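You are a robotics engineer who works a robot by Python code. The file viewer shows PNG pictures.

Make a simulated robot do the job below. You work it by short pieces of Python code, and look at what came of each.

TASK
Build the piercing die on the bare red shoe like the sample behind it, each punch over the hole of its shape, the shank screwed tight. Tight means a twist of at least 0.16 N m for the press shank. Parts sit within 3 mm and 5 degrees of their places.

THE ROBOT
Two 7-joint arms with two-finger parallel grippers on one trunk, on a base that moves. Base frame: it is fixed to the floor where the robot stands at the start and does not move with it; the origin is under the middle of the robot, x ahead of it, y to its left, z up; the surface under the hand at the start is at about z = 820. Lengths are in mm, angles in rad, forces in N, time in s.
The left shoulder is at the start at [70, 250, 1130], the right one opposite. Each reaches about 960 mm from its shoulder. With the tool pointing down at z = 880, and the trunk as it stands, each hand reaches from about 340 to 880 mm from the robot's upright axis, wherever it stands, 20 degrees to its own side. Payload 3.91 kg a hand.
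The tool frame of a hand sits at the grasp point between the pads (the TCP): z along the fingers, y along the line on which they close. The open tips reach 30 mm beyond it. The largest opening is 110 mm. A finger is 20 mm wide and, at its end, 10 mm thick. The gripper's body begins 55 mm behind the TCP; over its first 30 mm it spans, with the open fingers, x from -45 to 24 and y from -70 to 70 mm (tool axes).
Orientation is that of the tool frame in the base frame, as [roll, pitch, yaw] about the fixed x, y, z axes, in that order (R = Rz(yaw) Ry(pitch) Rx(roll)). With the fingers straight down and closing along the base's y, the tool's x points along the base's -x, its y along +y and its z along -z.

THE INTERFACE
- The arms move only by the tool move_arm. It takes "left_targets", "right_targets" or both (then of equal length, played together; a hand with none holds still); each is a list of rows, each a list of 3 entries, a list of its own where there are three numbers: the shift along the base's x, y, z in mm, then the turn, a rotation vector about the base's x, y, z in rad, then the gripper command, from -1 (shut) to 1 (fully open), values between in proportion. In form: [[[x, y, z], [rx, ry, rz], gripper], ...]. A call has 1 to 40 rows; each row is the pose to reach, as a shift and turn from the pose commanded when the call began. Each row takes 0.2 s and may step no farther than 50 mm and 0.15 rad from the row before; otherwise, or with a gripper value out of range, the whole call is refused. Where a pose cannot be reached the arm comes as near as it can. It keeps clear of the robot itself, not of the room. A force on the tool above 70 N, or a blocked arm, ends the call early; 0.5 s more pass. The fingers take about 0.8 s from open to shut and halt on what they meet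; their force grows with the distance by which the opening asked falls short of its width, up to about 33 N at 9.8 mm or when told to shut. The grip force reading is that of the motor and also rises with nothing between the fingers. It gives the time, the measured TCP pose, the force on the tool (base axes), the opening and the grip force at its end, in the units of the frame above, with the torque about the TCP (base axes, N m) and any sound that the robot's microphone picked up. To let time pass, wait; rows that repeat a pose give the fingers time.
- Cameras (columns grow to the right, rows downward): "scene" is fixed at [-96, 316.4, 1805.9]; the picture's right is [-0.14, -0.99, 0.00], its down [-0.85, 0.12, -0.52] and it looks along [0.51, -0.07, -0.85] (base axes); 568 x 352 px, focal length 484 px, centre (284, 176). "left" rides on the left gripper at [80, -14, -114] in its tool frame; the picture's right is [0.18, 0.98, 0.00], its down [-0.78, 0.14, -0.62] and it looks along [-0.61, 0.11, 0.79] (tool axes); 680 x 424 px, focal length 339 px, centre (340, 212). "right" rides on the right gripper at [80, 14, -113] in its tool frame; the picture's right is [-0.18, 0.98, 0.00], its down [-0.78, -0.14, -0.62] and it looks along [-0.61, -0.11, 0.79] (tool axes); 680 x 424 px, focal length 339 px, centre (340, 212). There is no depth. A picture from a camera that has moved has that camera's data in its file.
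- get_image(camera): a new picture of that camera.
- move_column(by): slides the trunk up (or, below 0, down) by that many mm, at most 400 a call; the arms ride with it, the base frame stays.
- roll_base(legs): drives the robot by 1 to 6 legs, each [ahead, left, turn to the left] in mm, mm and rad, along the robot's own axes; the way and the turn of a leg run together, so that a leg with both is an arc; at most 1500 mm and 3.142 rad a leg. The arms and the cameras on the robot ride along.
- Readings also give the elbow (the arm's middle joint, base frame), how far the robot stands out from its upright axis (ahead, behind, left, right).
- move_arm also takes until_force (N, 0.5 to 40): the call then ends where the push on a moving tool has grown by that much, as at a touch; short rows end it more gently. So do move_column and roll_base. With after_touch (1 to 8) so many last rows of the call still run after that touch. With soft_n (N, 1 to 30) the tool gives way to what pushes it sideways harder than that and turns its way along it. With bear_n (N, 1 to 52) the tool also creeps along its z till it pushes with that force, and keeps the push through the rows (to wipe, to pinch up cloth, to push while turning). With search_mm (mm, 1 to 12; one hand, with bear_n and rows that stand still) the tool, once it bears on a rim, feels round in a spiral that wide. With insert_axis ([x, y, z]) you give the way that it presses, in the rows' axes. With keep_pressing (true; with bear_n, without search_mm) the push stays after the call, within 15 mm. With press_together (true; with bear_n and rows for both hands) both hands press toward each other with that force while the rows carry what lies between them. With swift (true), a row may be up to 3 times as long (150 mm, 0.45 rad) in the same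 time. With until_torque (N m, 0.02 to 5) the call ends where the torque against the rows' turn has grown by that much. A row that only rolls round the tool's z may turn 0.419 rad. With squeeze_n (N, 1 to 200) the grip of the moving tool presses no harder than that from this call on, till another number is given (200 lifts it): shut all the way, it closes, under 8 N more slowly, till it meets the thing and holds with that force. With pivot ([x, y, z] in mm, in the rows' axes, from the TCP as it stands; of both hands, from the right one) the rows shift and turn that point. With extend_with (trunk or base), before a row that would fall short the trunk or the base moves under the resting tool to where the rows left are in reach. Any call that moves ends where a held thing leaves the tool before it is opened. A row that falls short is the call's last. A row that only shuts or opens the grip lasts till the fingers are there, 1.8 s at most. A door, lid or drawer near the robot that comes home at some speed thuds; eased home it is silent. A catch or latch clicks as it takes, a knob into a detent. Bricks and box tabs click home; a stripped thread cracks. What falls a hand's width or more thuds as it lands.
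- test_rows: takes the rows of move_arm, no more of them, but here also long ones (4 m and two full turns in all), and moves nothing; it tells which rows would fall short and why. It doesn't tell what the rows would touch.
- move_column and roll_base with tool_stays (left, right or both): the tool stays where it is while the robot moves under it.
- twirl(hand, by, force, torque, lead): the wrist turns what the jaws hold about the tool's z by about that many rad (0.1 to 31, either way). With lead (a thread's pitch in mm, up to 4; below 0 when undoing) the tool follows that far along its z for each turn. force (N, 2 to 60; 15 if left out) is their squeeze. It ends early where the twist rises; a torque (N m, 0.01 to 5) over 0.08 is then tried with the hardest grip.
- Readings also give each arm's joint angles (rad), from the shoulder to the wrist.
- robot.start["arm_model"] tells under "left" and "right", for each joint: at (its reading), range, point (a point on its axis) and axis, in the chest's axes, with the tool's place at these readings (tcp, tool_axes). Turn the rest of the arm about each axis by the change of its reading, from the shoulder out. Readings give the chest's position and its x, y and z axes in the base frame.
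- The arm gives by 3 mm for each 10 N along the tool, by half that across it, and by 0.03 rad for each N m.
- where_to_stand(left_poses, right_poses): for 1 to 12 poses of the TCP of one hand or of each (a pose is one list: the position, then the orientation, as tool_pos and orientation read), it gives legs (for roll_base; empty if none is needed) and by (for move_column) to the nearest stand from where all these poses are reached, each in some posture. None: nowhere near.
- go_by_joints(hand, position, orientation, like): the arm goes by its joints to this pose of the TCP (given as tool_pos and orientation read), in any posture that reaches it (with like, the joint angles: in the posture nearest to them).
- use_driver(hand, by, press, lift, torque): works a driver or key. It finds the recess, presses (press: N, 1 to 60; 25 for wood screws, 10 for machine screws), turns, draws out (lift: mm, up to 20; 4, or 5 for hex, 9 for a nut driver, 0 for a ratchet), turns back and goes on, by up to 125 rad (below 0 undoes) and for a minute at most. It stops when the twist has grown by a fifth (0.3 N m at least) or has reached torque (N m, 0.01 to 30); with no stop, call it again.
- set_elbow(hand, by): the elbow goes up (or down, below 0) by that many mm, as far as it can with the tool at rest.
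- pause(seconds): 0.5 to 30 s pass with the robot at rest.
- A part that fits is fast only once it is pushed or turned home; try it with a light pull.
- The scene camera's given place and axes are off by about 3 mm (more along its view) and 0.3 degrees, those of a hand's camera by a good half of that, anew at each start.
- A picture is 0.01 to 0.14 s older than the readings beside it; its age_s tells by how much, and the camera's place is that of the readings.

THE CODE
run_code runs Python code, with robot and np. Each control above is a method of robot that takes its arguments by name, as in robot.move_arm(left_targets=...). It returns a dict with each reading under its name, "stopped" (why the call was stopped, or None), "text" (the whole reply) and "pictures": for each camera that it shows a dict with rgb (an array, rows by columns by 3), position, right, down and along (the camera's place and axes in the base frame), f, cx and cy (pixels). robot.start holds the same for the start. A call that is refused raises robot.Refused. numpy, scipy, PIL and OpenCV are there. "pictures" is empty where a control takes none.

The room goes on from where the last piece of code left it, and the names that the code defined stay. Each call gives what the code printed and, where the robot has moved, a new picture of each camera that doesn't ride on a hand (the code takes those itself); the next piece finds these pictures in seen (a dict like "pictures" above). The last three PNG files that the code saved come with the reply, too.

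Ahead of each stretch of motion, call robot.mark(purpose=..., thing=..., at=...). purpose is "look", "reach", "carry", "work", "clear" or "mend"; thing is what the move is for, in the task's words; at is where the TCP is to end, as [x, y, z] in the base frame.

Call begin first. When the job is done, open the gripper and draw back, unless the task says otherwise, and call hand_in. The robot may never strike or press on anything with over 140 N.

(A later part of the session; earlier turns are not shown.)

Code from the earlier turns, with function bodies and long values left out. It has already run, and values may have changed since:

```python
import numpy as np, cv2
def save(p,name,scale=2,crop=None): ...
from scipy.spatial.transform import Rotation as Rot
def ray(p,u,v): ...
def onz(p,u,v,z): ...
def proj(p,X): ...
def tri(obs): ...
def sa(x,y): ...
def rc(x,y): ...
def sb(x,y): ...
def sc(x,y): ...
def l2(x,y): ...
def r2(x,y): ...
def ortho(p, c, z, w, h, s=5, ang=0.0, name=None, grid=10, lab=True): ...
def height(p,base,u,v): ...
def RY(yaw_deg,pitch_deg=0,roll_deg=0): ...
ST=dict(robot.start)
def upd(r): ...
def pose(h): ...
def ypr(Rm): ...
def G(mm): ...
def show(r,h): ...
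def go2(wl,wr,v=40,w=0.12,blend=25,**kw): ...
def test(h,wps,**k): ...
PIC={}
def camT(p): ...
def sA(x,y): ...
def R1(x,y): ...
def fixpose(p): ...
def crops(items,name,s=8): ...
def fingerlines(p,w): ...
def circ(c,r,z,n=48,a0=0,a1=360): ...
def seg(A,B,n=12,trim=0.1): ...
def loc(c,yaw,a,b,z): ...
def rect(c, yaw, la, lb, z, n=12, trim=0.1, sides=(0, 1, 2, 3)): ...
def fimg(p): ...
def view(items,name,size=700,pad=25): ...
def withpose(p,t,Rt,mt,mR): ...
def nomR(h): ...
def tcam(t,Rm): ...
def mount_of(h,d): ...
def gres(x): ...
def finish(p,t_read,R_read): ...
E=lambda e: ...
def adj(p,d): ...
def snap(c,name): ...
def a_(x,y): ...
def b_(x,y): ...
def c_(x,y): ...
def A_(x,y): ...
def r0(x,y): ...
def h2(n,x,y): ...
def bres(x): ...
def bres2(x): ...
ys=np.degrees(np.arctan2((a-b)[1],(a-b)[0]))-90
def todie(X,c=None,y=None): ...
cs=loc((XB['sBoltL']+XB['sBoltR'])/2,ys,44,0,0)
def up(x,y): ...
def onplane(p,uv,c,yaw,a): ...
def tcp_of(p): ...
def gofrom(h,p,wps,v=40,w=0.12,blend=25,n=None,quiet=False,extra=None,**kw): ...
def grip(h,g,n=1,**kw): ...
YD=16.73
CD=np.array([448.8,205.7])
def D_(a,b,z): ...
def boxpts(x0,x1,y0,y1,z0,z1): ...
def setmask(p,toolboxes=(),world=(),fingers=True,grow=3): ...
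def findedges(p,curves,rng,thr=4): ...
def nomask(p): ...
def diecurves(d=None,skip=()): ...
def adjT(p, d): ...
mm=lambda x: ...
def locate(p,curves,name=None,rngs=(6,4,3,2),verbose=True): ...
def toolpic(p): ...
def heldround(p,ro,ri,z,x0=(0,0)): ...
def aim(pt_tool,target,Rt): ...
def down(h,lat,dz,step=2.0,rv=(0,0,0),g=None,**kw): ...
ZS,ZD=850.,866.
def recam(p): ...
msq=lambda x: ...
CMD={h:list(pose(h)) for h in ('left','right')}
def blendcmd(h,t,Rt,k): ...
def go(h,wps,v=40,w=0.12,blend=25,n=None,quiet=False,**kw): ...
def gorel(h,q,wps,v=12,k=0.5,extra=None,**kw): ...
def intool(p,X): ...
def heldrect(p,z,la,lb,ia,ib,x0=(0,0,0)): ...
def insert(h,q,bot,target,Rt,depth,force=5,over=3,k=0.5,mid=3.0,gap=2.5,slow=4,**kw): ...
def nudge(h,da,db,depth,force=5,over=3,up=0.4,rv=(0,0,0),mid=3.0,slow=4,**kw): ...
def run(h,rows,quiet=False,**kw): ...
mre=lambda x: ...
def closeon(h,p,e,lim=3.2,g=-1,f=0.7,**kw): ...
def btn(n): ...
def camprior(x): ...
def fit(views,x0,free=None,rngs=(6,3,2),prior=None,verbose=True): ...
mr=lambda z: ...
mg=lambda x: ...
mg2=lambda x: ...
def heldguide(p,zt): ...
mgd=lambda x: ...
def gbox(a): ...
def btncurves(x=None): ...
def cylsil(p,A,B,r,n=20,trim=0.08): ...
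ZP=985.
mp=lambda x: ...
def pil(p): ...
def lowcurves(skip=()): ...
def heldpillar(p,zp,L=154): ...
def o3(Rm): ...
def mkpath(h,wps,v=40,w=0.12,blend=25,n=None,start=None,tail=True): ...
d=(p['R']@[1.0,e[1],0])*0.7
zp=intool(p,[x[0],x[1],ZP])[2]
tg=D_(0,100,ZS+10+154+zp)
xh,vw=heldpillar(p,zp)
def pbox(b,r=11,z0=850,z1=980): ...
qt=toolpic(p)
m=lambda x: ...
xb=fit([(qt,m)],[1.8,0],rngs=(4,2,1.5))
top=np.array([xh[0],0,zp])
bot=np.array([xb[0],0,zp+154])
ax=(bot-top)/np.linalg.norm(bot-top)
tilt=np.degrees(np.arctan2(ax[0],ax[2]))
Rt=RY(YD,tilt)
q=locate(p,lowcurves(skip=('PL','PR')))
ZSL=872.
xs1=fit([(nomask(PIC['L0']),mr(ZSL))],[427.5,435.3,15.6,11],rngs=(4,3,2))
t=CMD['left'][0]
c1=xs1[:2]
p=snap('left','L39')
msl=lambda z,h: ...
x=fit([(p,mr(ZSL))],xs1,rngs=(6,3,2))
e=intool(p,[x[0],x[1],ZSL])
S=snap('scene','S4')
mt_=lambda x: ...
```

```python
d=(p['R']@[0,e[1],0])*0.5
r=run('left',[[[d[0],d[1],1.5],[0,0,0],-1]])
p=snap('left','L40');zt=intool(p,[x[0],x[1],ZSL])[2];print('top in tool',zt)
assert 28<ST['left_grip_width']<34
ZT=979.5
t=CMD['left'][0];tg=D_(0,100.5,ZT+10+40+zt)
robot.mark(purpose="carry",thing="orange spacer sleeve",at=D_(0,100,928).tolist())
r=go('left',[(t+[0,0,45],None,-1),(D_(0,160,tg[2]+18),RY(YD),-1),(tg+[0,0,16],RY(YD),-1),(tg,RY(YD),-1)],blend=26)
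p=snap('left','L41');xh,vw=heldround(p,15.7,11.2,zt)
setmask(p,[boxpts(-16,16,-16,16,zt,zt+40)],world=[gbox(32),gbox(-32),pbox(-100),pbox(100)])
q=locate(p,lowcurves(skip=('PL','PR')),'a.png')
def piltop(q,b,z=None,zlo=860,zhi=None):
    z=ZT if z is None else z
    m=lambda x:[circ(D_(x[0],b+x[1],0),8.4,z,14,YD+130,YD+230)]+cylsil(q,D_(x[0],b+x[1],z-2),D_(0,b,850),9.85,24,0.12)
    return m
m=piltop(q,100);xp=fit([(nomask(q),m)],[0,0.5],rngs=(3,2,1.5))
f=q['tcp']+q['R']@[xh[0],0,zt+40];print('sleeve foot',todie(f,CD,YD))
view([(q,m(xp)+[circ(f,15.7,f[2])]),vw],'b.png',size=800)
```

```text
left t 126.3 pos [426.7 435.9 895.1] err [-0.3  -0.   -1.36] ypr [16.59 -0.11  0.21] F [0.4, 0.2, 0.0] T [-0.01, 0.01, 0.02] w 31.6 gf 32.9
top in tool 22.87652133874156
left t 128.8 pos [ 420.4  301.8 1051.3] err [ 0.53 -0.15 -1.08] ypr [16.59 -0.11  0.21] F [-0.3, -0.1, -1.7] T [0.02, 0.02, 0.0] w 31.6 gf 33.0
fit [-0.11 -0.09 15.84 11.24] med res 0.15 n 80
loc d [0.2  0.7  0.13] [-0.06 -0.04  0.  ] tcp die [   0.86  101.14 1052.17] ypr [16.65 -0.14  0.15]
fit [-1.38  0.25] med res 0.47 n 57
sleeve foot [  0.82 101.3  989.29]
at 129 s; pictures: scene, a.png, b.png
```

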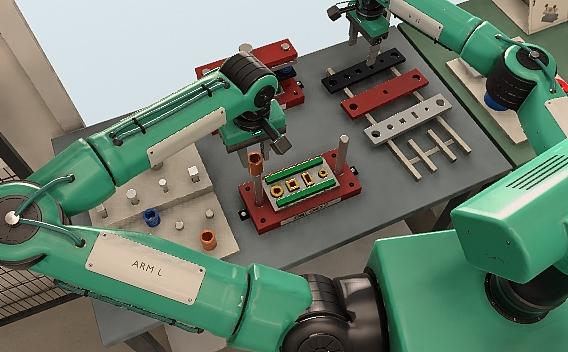

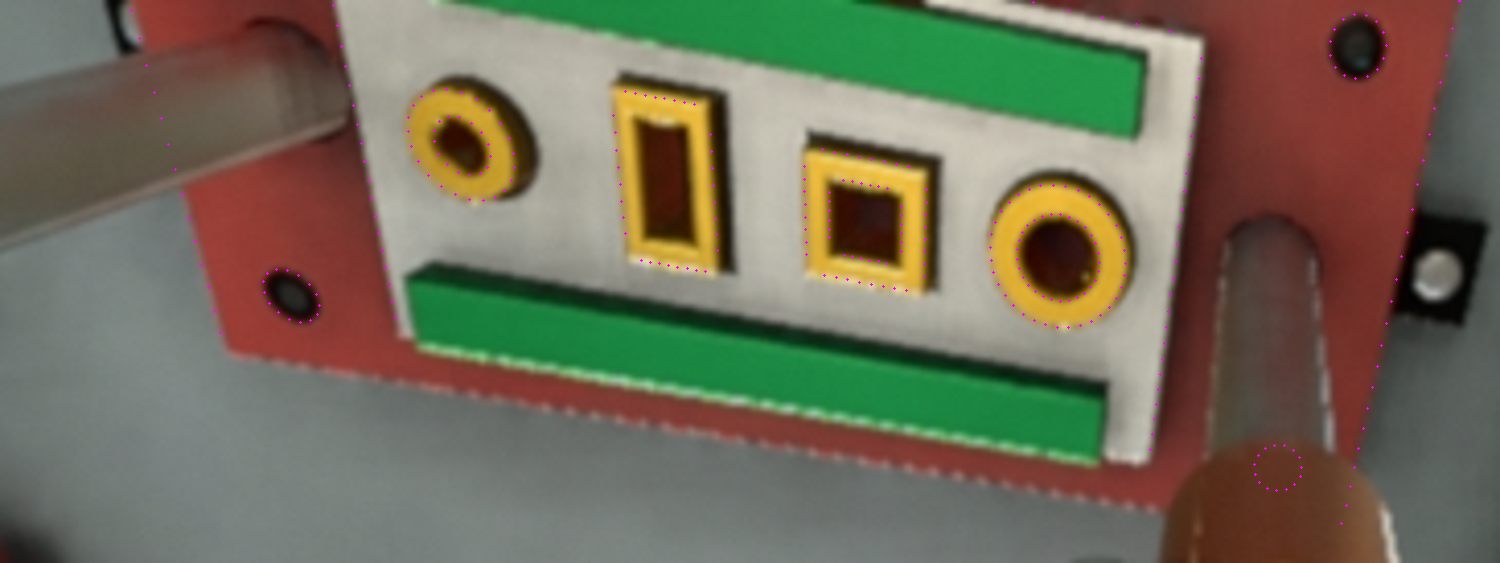

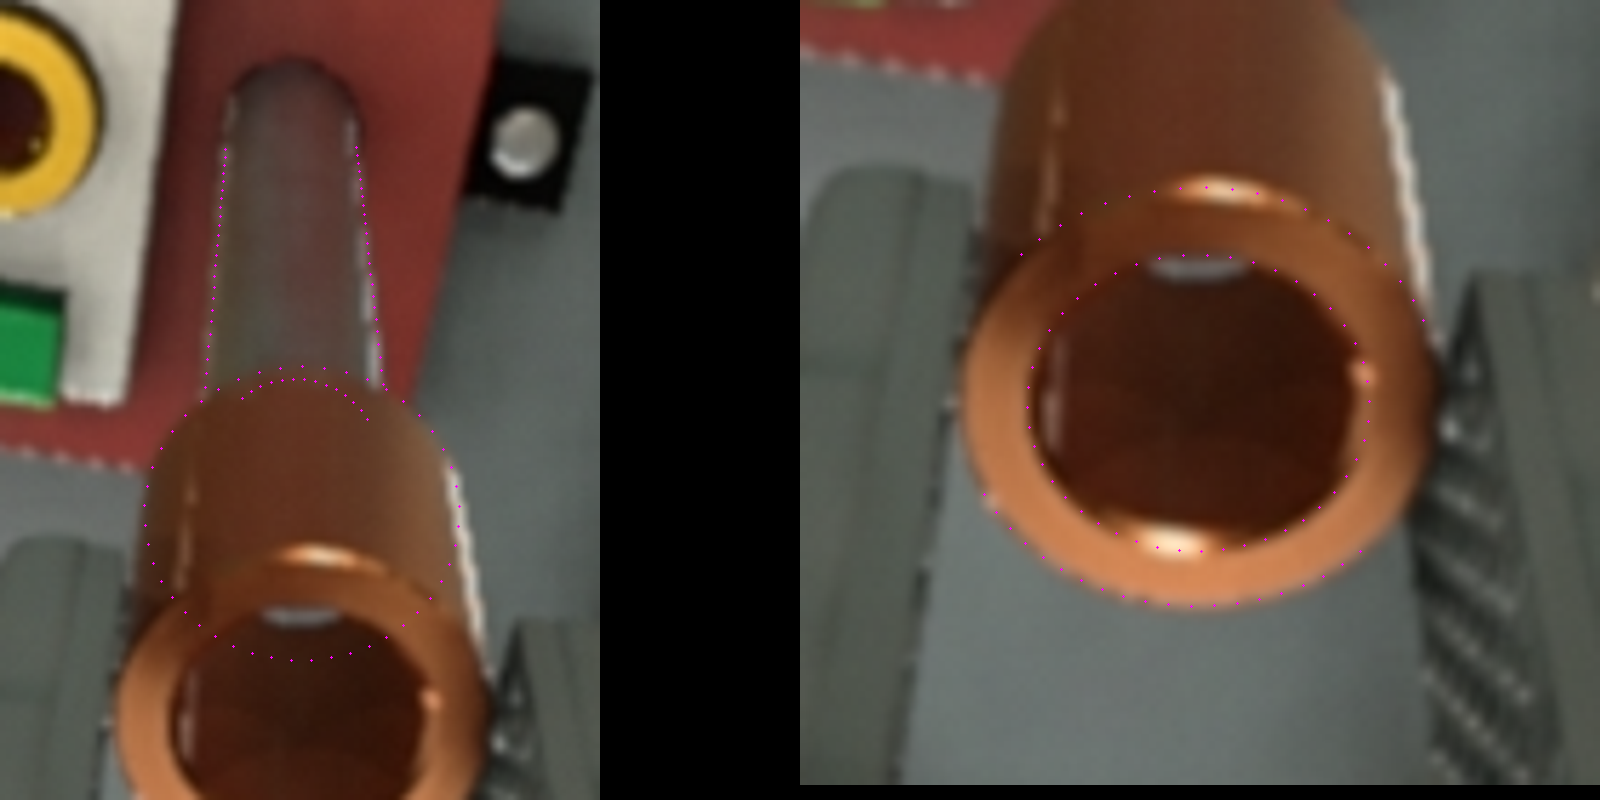

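```python
bot=np.array([-0.3,0,zt+40])
depth=ZT-(928.5-bot[2])
r,got=insert('left',q,bot,D_(0,100.3,ZT),RY(YD),depth-1.2,k=0.9,force=8,over=0,mid=5,slow=2)
p=snap('left','L42');save(p,'l.png',2)
```

```text
shift to entry [ -0.49  -0.99 -10.07] turn [ 0.03 -0.05 -0.02]
left t 134.8 pos [418.1 302.2 926.6] err [-1.29  1.25 -1.6 ] ypr [16.59 -0.11  0.09] F [0.8, -0.8, -1.0] T [-0.01, 0.01, -0.03] w 31.6 gf 33.0
rows 28 went in about 114.6 of 112.7
at 135 s; pictures: scene, l.png
```

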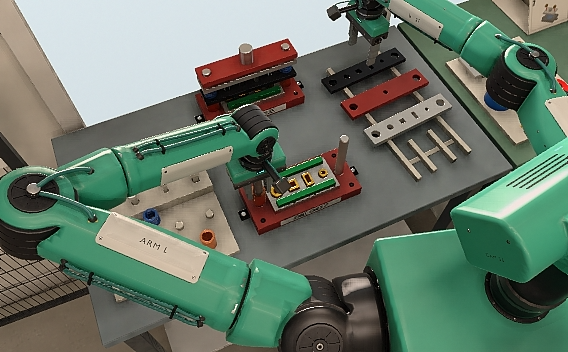

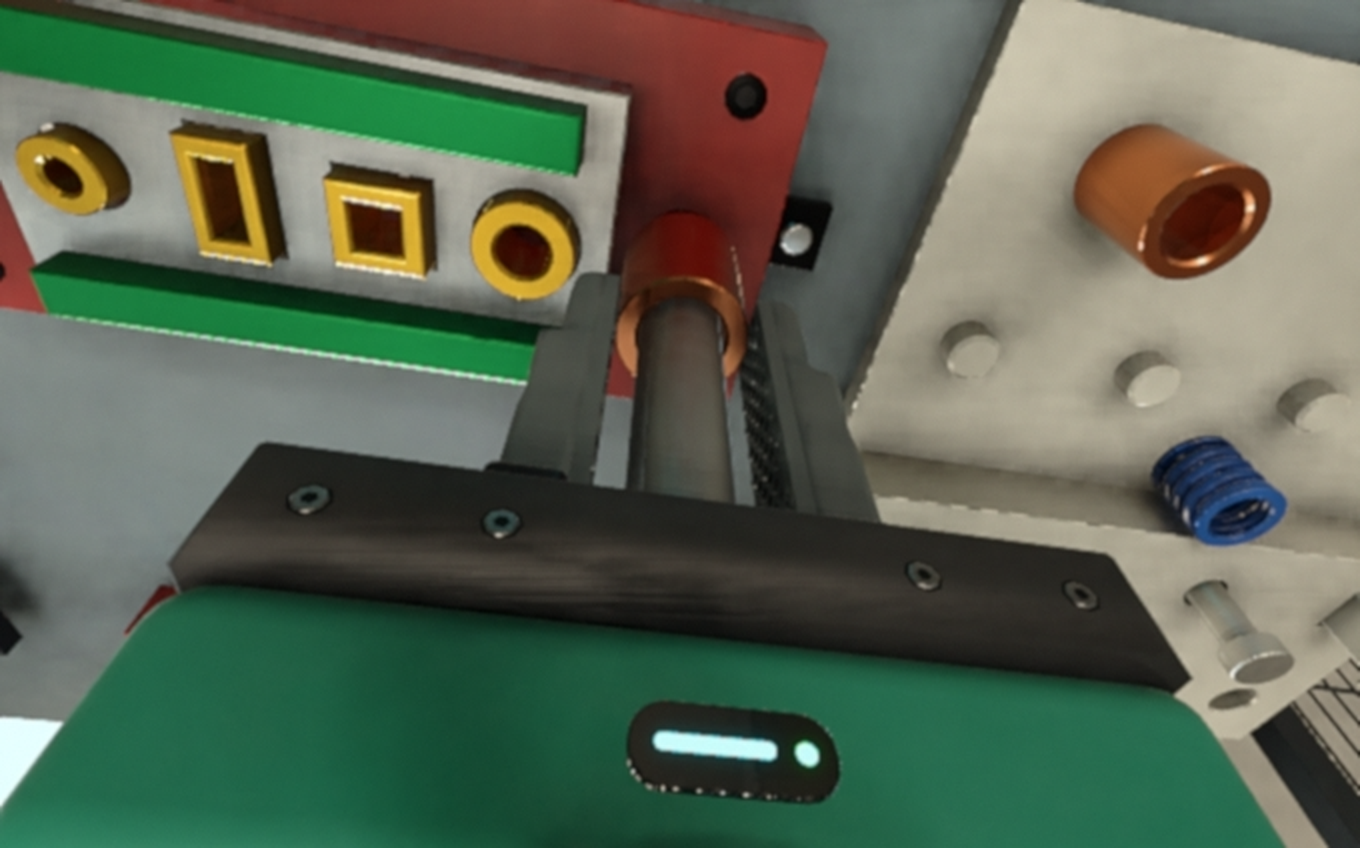

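```python
p=PIC['L42'];c=onz(p,1208/2,220/2,ZSL)
xs2=fit([(nomask(p),mr(ZSL))],[c[0],c[1],15.7,11.1],free=[0,1],rngs=(4,3,2));print(onz(S,*c_(962,743)[1:],ZSL-0.6))
robot.mark(purpose="clear",thing="orange spacer sleeve",at=pose('left')[0].tolist())
r=grip('left',G(42))
t=CMD['left'][0];c1=xs2[:2]
robot.mark(purpose="reach",thing="second orange spacer sleeve",at=[*c1,ZSL+23])
r=go('left',[(t+[0,0,112],RY(YD),G(46)),((*c1,1012),RY(YD),G(48)),((*c1,ZSL+23.5),RY(YD),G(48))],blend=24)
p=snap('left','L43');setmask(p)
x=fit([(p,mr(ZSL))],xs2,rngs=(6,3,2));e=intool(p,[x[0],x[1],ZSL]);print(e)
view([(p,msl(ZSL,40)(x))],'a.png',size=900,pad=60)
save(snap('scene','S5'),'b.png',8,(230,120,370,245))
```

```text
fit [343.33 418.35  15.7   11.1 ] med res 0.38 n 92
[344.07 418.3  871.4 ]
left t 135.4 pos [417.9 302.2 926.4] err [-1.46  1.21 -1.75] ypr [16.59 -0.11  0.09] F [1.3, 0.2, -1.0] T [0.01, 0.01, 0.01] w 42.5 gf 0.0
left t 138.5 pos [341.5 417.7 894. ] err [-1.83 -0.65 -1.5 ] ypr [16.65  0.11 -0.21] F [-0.3, 0.0, 0.1] T [-0.02, 0.01, 0.0] w 47.3 gf 0.0
fit [343.02 418.65  15.55  11.27] med res 0.17 n 90
[-0.8   0.5  22.77]
at 139 s; pictures: scene, a.png, b.png
```

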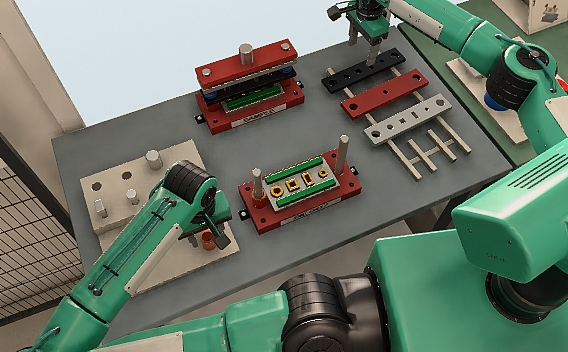

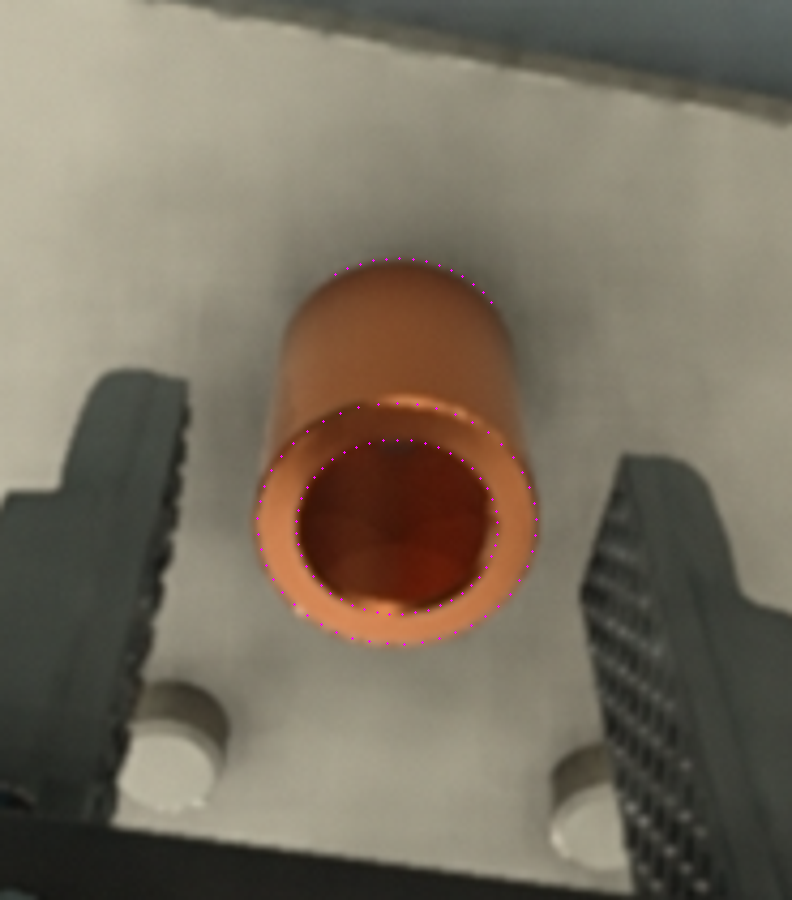

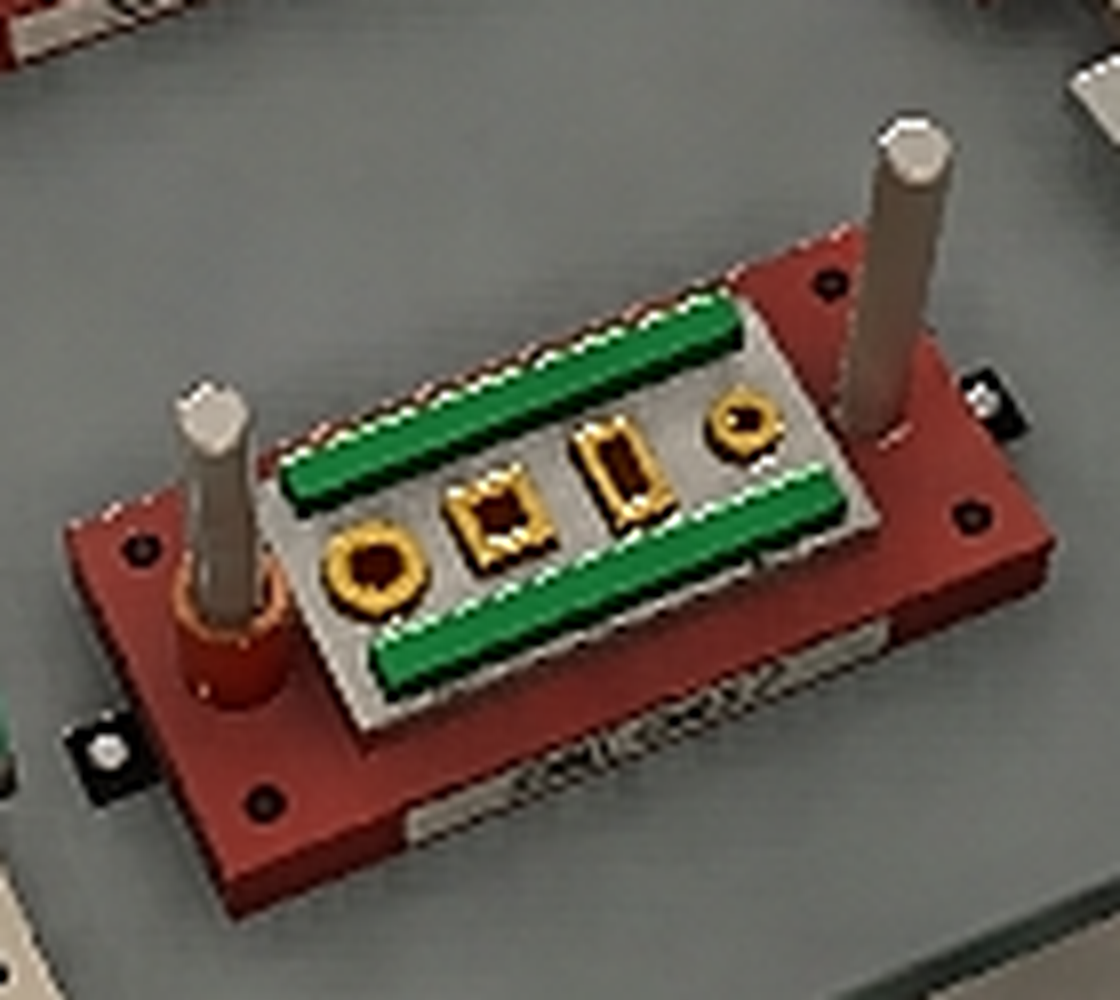

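```python
CMD['left'][0]+=np.array([-1.0,0.3,-1.1])
d=(p['R']@[e[0],e[1],0])*0.5
r=run('left',[[[d[0],d[1],0.5],[0,0,0],-1]])
p=snap('left','L44');zt=intool(p,[x[0],x[1],ZSL])[2];print('top in tool',zt)
assert 28<ST['left_grip_width']<34
t=CMD['left'][0];tg=D_(0,-99.7,ZT+22+40+zt)
robot.mark(purpose="carry",thing="second orange spacer sleeve",at=D_(0,-100,928).tolist())
r=go('left',[(t+[0,0,60],None,-1),((365,385,tg[2]+4),RY(YD),-1),(tg+[0,90,0],RY(YD),-1)],blend=30)
b0=np.array(ST['robot x, y, heading'])
r=upd(robot.roll_base(legs=[[0,-90,0]]));print(r['text'])
b1=np.array(r['robot x, y, heading'])
for h in CMD:
    Rz=Rot.from_euler('z',b1[2]-b0[2]).as_matrix()
    CMD[h]=[Rz@(CMD[h][0]-[b0[0],b0[1],0])+[b1[0],b1[1],0],Rz@CMD[h][1]];print(h,CMD[h][0],pose(h)[0])
p=snap('left','L45');xh,vw=heldround(p,15.7,11.2,zt)
setmask(p,[boxpts(-16,16,-16,16,zt,zt+40)],world=[gbox(32),gbox(-32),pbox(-100),pbox(100),pbox(100,16,850,890)])
q=locate(p,lowcurves(skip=('PL','PR')),'a.png')
f=q['tcp']+q['R']@[xh[0],0,zt+40];print('sleeve foot',todie(f,CD,YD))
save(p,'l.png',2)
```

```text
left t 139.1 pos [342.9 417.9 894.7] err [ 0.31 -1.09 -0.15] ypr [16.54  0.11  0.09] F [-0.3, -0.2, -0.6] T [0.0, -0.03, 0.0] w 31.2 gf 33.5
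top in tool 23.19003257991166
left t 142.3 pos [ 480.1  199.4 1065.5] err [ 2.6  -0.82  0.81] ypr [16.54  0.11  0.09] F [0.2, -0.2, -1.8] T [-0.01, -0.03, -0.01] w 31.2 gf 32.3
t: 143.8
left_tool_pos: [479.2, 105.9, 1065.3]
left_orientation: [3.138, 0.002, -2.851]
left_wrist_force: [-0.2, 0.4, -1.8]
left_torque: [0.01, 0.0, 0.01]
left_grip_width: 31.2
left_finger_force: 33.2
left_joint angles: [-0.73, 2.407, 0.949, 2.063, 2.101, -1.321, 1.358]
left_elbow: [279.1, 414.2, 1337.5]
right_tool_pos: [779.6, -94.8, 942.9]
right_orientation: [3.141, 0.003, 1.952]
right_wrist_force: [0.5, 0.2, 0.1]
right_torque: [0.05, -0.01, 0.0]
right_grip_width: 70.2
right_finger_force: 0.0
right_joint angles: [1.59, -0.042, -1.543, 0.613, -1.588, 1.597, -1.293]
right_elbow: [471.1, -303.4, 1125.8]
trunk travel left (down, up): [-552.0, 388.0]
robot x, y, heading: [-0.1, -94.6, 0.0]
stands out: [840.0, 290.0, 589.0, 312.0]
chest position: [4.4, -91.9, 1117.1]
chest axes: [[1.0, 0.0016, -0.0045], [-0.0016, 1.0, 0.0001], [0.0045, -0.0001, 1.0]]
left [ 474.18  102.37 1064.71] [ 479.2  105.9 1065.3]
right [ 776.91 -100.78  944.93] [779.6 -94.8 942.9]
fit [-0.44 -0.09 15.96 11.19] med res 0.26 n 82
loc d [-0.11  1.08  0.12] [-0.01 -0.01  0.01] tcp die [   0.67 -103.3  1066.29] ypr [16.67  0.08  0.09]
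sleeve foot [   1.19 -103.19 1003.1 ]
at 144 s; pictures: scene, a.png, l.png
```

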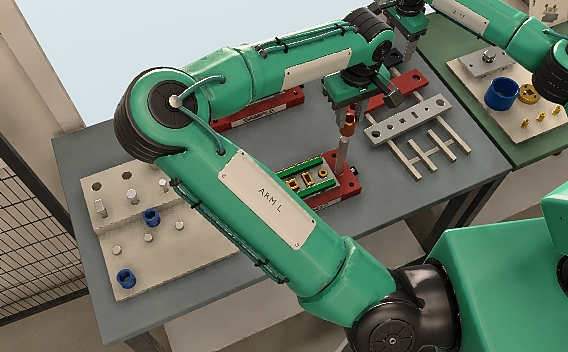

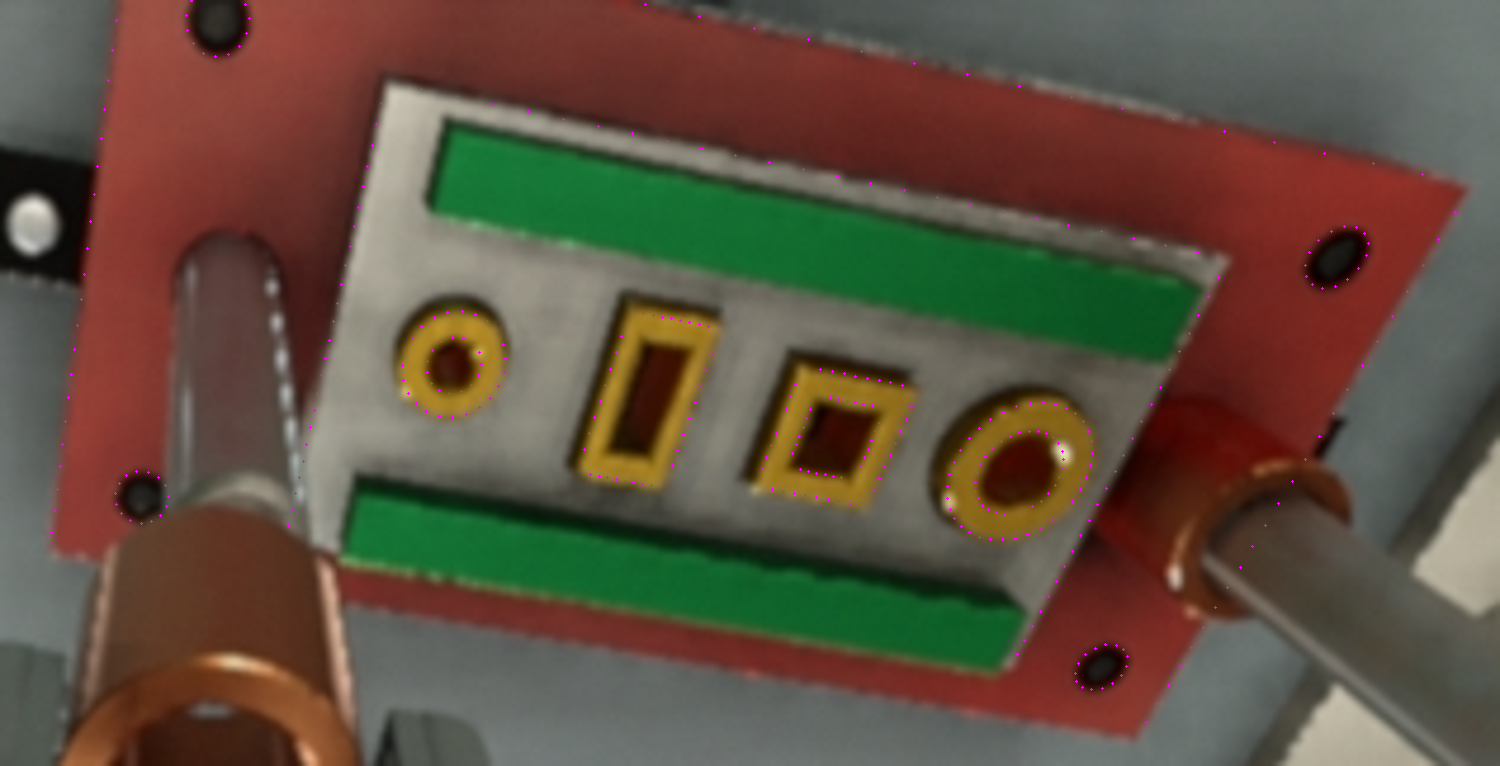

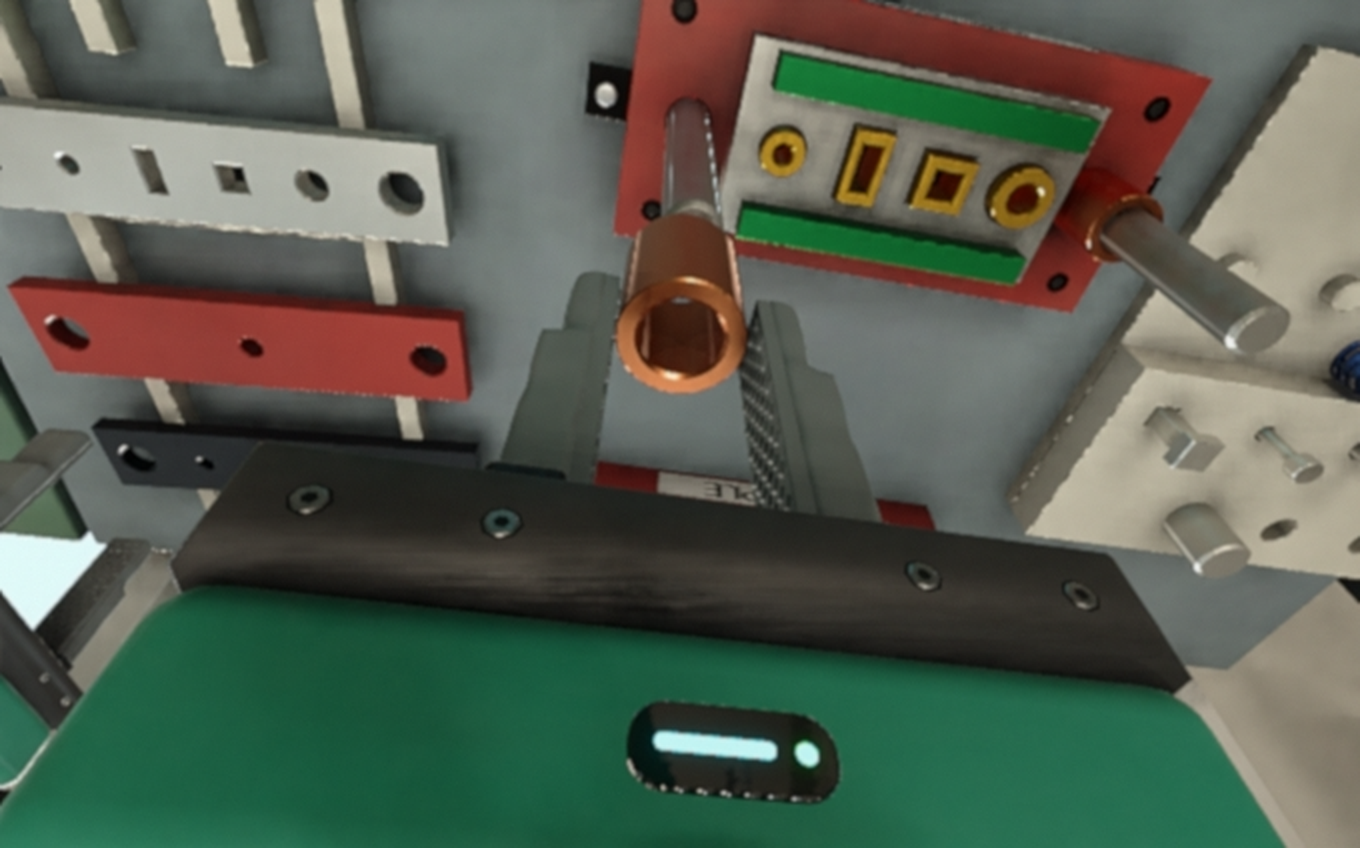

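```python
m=lambda x:[circ(D_(x[0],100+x[1],0),8.4,x[2],36)]+cylsil(q,D_(x[0],100+x[1],x[2]-2),D_(0,100,850),9.85,24,0.1)
xl=fit([(nomask(q),m)],[0,0.3,979],free=[0,2],rngs=(4,2,1.5))
m2=lambda x:[circ(D_(x[0],-100+x[1],0),9.85,x[2]-1.6,14,YD+140,YD+220)]+cylsil(q,D_(x[0],-100+x[1],x[2]-2),D_(0,-100,850),9.85,24,0.1)
xr=fit([(nomask(q),m2)],[0,0.3,979],free=[0,1],rngs=(3,2,1.5))
view([(q,m(xl)),(q,m2(xr))],'a.png',size=800)
CMD['left'][0]=np.array([476.7,106.7,1064.7]);CMD['right'][0]=np.array([780.0,-95.5,944.5])
print(robot.test_rows(left_targets=[[[0,3,-z],[0,0,0],-1] for z in (30,60,90,120,140)])['text'])
```

```text
fit [  0.25   0.3  979.91] med res 0.34 n 71
fit [  0.42  -0.18 979.  ] med res 0.23 n 53
every row is in reach
at 144 s; pictures: scene, a.png
```

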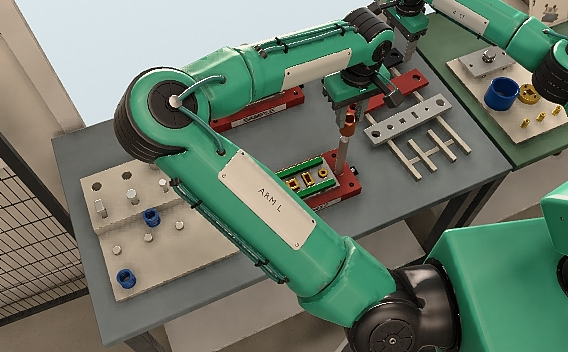

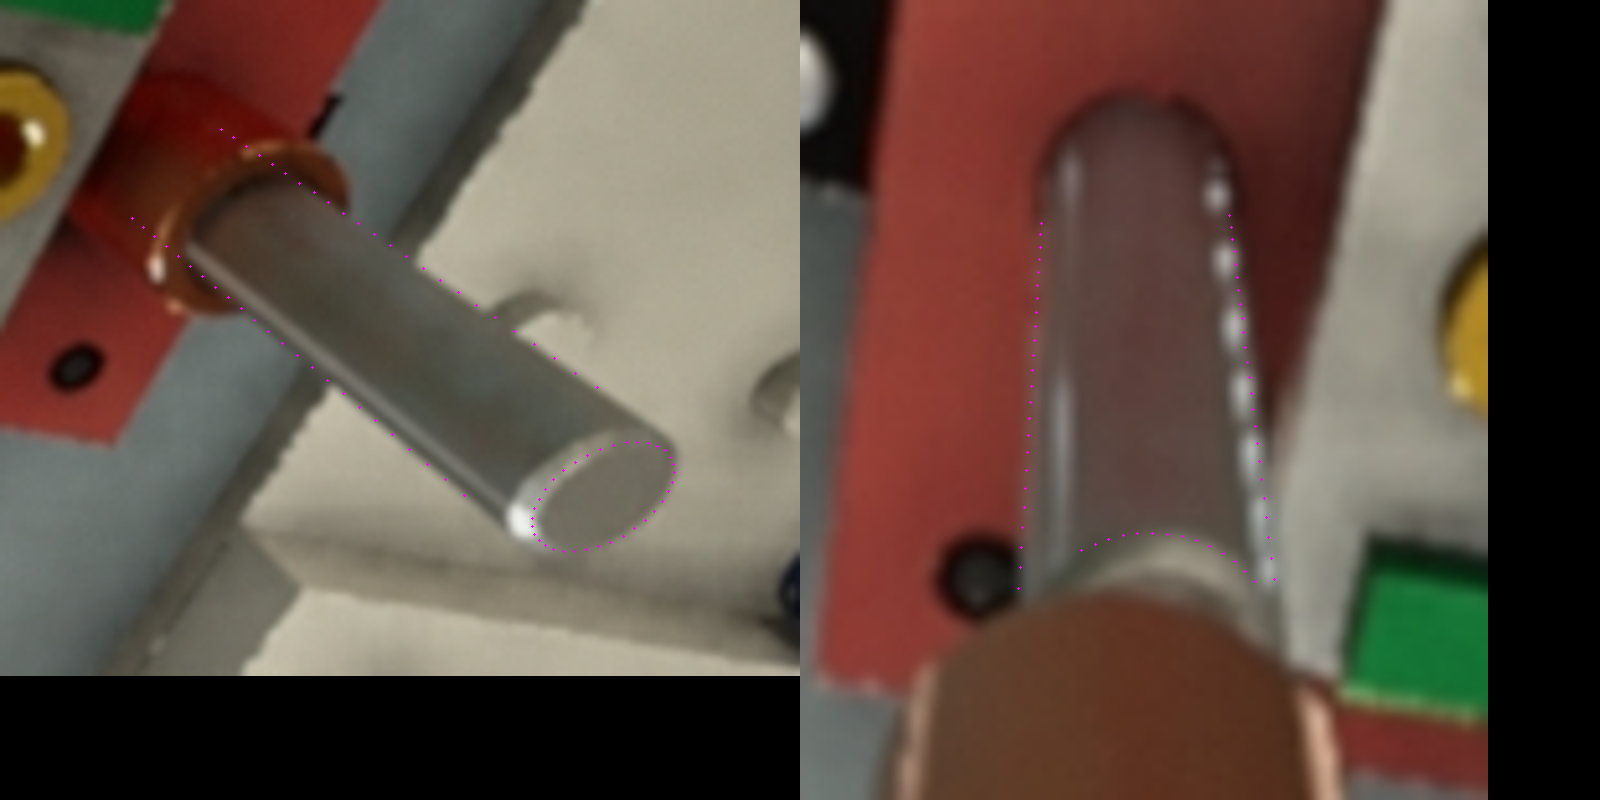

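```python
ZT=980.
bot=np.array([-0.5,0,zt+40])
depth=ZT-(929.0-bot[2])
r,got=insert('left',q,bot,D_(0.2,-100.1,ZT),RY(YD),depth-1.2,k=0.6,force=8,over=0,mid=5,slow=2)
p=snap('left','L46');save(p,'l.png',1.5)
# sample heights from the earlier front view
p1=nomask(PIC['R1']);p1['w']=110;setmask(p1)
def S_(x,a,b,z): return loc(x[:2],x[2],a,b,z+x[3])
def smp(x):
    C=[circ(S_(x,-44,b,0),5.6,850.5+x[3],16) for b in (-110,110)]
    C+=[seg(S_(x,-60,-127.8,850),S_(x,-60,127.8,850),30),seg(S_(x,-60,-127.8,820),S_(x,-60,-127.8,850),8),seg(S_(x,-60,-127.8,850),S_(x,10,-127.8,850),12),seg(S_(x,-60,127.8,850),S_(x,10,127.8,850),12)]
    C+=[seg(S_(x,-42,-80,866),S_(x,-42,80,866),30),seg(S_(x,-42,-80,850),S_(x,-42,80,850),30),seg(S_(x,-42,-80,850),S_(x,-42,-80,866),6),seg(S_(x,-42,80,850),S_(x,-42,80,866),6)]
    C+=[circ(S_(x,0,57,0),8.2,x[4]+x[3],16)]
    C+=cylsil(p1,S_(x,0,-100,852),S_(x,0,-100,875),16,8)+cylsil(p1,S_(x,0,100,852),S_(x,0,100,875),16,8)
    return C
xS=fit([(p1,smp)],[cs[0],cs[1],ys,0,873.6],free=[0,1,2,3],rngs=(4,3,2,1.5))
c_s=np.r_[xS[:2],0]
def hz(uv,a): X=onplane(p1,up(*uv),c_s,xS[2],a);X[2]-=xS[3];return X
for n,(uv,a) in dict(btn=((480,712),0),pillarTop=((1120,147),0),guideT=((388,795),-39),guideT2=((1092,660),-39),blackB=((1282,545),-25),blackT=((1280,502),-25),whiteB=((1240,350),-25),whiteT=((1230,297),-25),redB=((1260,232),-25),redT=((1258,175),-25)).items(): print(n,hz(uv,a))
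view([(p1,smp(xS)+[circ(S_(xS,0,-100,0),8.4,980+xS[3])])],'a.png',size=1600)
```

```text
shift to entry [ -0.29   2.3  -22.22] turn [ 0.02  0.02 -0.01]
left t 150.4 pos [478.8 109.3 928.8] err [2.39 0.3  0.62] ypr [16.65  0.11  0.09] F [-1.0, -0.8, -1.5] T [-0.05, 0.05, 0.01] w 31.2 gf 33.1
rows 31 went in about 114.3 of 113.0
fit [735.42 291.28  17.21  -0.45 873.6 ] med res 0.34 n 210
btn [ -0.    56.49 874.47]
pillarTop [  -0.   -100.82  978.43]
guideT [-39.    69.53 879.31]
guideT2 [-39.   -69.91 879.88]
blackB [ -25.   -119.17  890.62]
blackT [ -25.   -119.5   900.24]
whiteB [ -25.   -113.34  934.77]
whiteT [ -25.   -112.11  946.39]
redB [ -25.   -119.9   959.16]
redT [ -25.   -120.47  971.15]
at 150 s; pictures: scene, l.png, a.png
```

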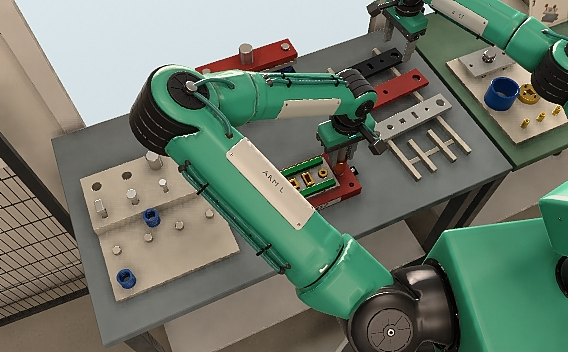

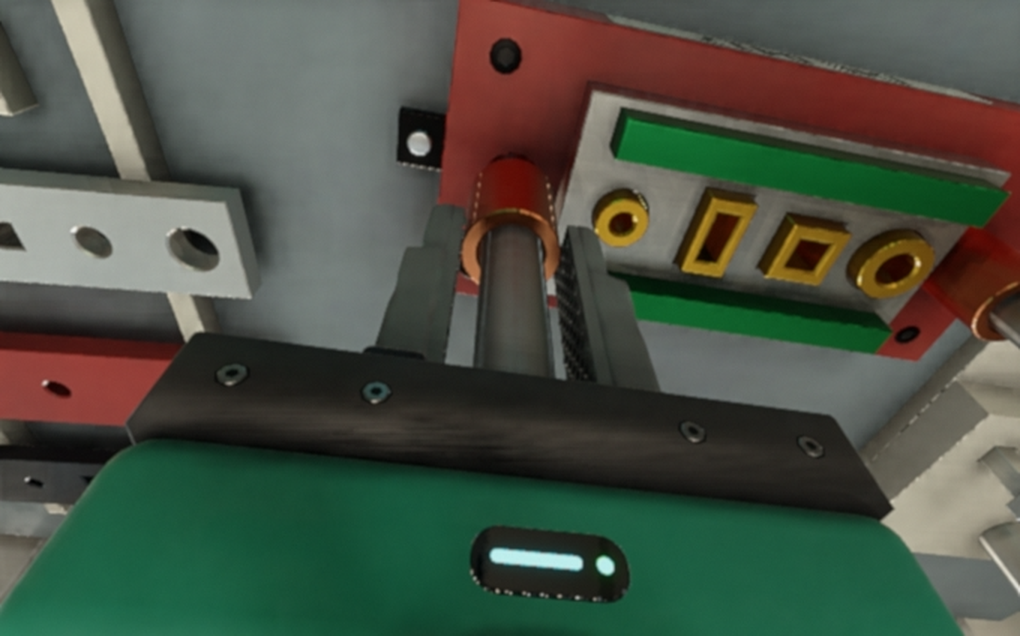

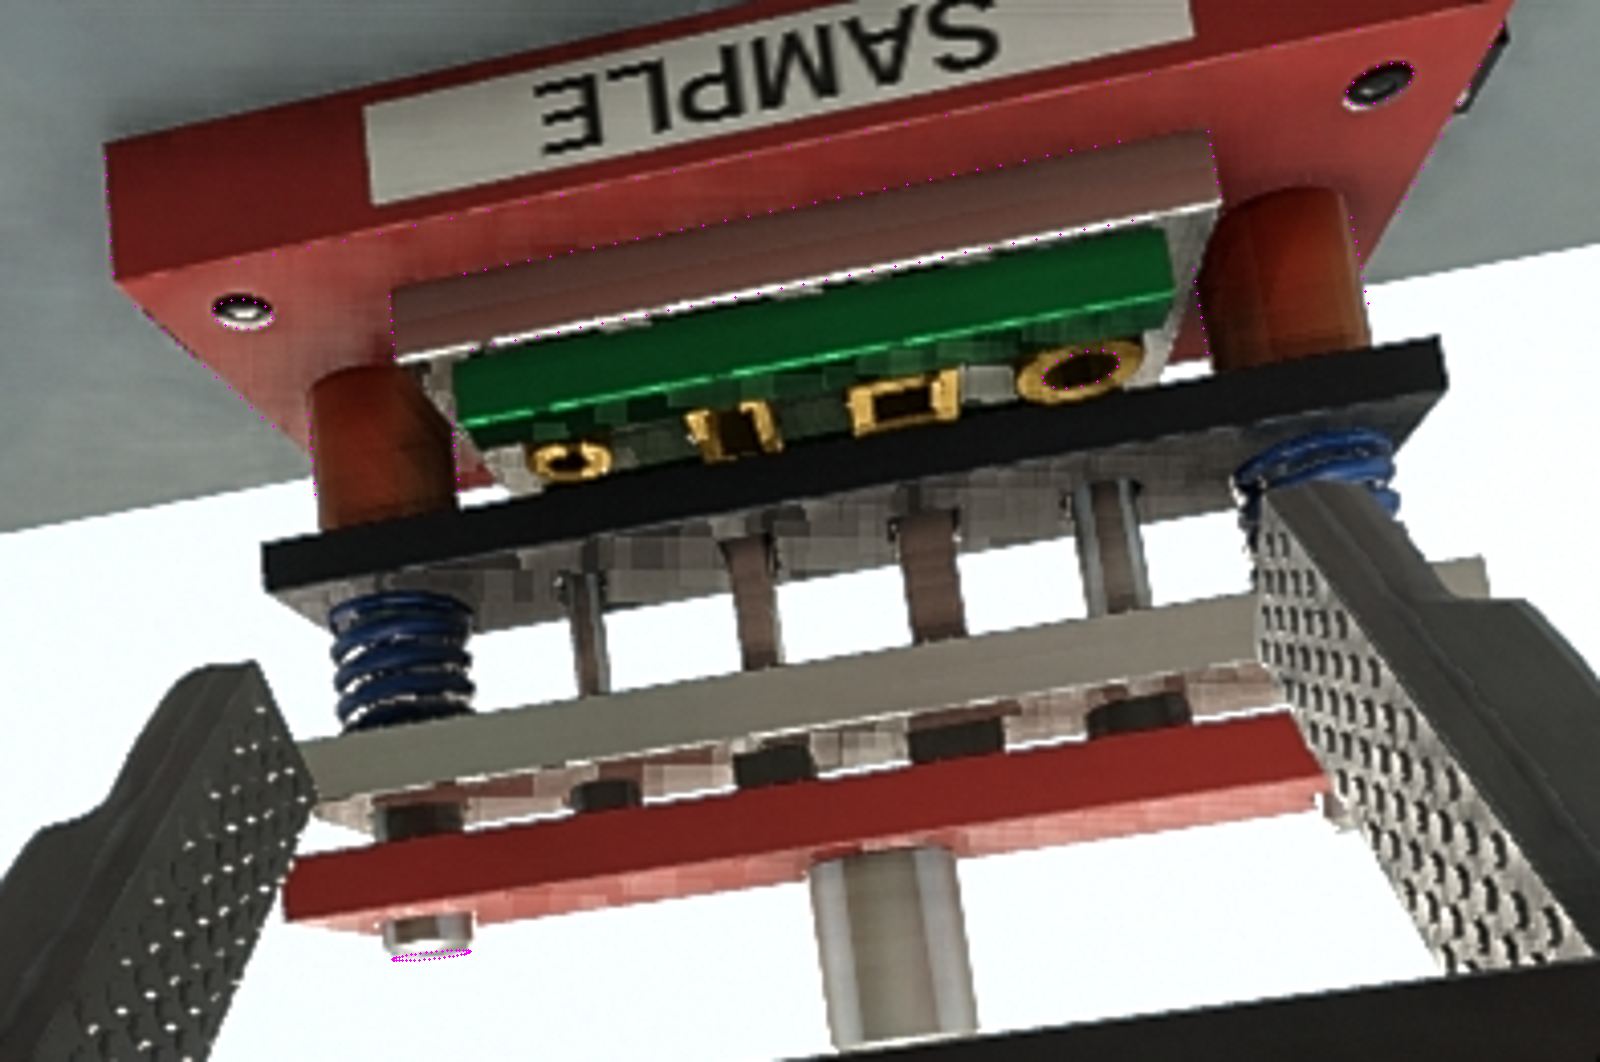

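```python
CMD['left'][0]+=0.6*np.array([2.39,0.3,0.62])
ZSP=866.5
xp1=fit([(nomask(PIC['L1']),mr(ZSP))],[414,539,15.3,10.7],rngs=(4,3,2))
robot.mark(purpose="clear",thing="second orange spacer sleeve",at=pose('left')[0].tolist())
r=grip('left',G(42))
t=CMD['left'][0];c1=xp1[:2]
robot.mark(purpose="reach",thing="blue spring",at=[*c1,925])
r=go('left',[(t+[0,0,118],RY(YD),G(46)),(D_(-10,140,1045),RY(YD),G(48)),((*c1,985),RY(YD),G(48)),((*c1,925),RY(YD),G(48))],blend=26)
p=snap('right','R14');setmask(p)
PL=dict(w=50,L=240,rP=10.8,rB=8.2,sq=14.5,ra=22.5,rb=10,rs=5)
def platecurves(c,yaw,z,d=PL,holes=('PL','B','sq','re','s','PR'),ends=True):
    C=rect(c,yaw,d['w'],d['L'],z,60,0.02,sides=(0,2))
    if ends: C+=rect(c,yaw,d['w'],d['L'],z,12,0.1,sides=(1,3))
    if 'PL' in holes: C+=[circ(loc(c,yaw,0,100,z),d['rP'],z,30)]
    if 'PR' in holes: C+=[circ(loc(c,yaw,0,-100,z),d['rP'],z,30)]
    if 'B' in holes: C+=[circ(loc(c,yaw,0,57,z),d['rB'],z,30)]
    if 's' in holes: C+=[circ(loc(c,yaw,0,-57,z),d['rs'],z,20)]
    if 'sq' in holes: C+=rect(loc(c,yaw,0,19,z),yaw,d['sq'],d['sq'],z,8,0.15)
    if 're' in holes: C+=rect(loc(c,yaw,0,-19,z),yaw,d['ra'],d['rb'],z,8,0.15)
    if 'C' in holes: C+=[circ(c,d['rC'],z,30)]
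    return C
kp=list(PL)
mpl=lambda x:platecurves(x[:2],x[2],x[3],dict(zip(kp,x[4:])))
p13=PIC['R13'];setmask(p13)
xK=fit([(p13,mpl),(p,mpl)],[787.5,-21.9,21.7,847.5]+[PL[k] for k in kp],rngs=(5,3,2))
print(dict(zip(kp,np.round(xK[4:],2))))
view([(p13,mpl(xK)),(p,mpl(xK))],'a.png',size=850)
```

```text
fit [413.74 539.34  15.49  11.05] med res 0.22 n 91
left t 150.9 pos [478.7 109.  928.3] err [ 0.79 -0.19 -0.27] ypr [16.65 -0.   -0.03] F [0.2, -0.5, 0.1] T [0.02, -0.02, -0.01] w 42.3 gf 0.0
left t 155.2 pos [414.4 539.3 926.6] err [ 0.66 -0.04  1.6 ] ypr [16.59  0.17  0.09] F [-0.1, 0.4, 0.5] T [-0.01, 0.04, 0.0] w 47.4 gf 0.1
fit [788.77 -22.32  21.8  844.37  49.99 242.13  10.61   8.28  15.9   21.12  11.61   5.1 ] med res 0.26 n 363
{'w': np.float64(49.99), 'L': np.float64(242.13), 'rP': np.float64(10.61), 'rB': np.float64(8.28), 'sq': np.float64(15.9), 'ra': np.float64(21.12), 'rb': np.float64(11.61), 'rs': np.float64(5.1)}
at 155 s; pictures: scene, a.png
```

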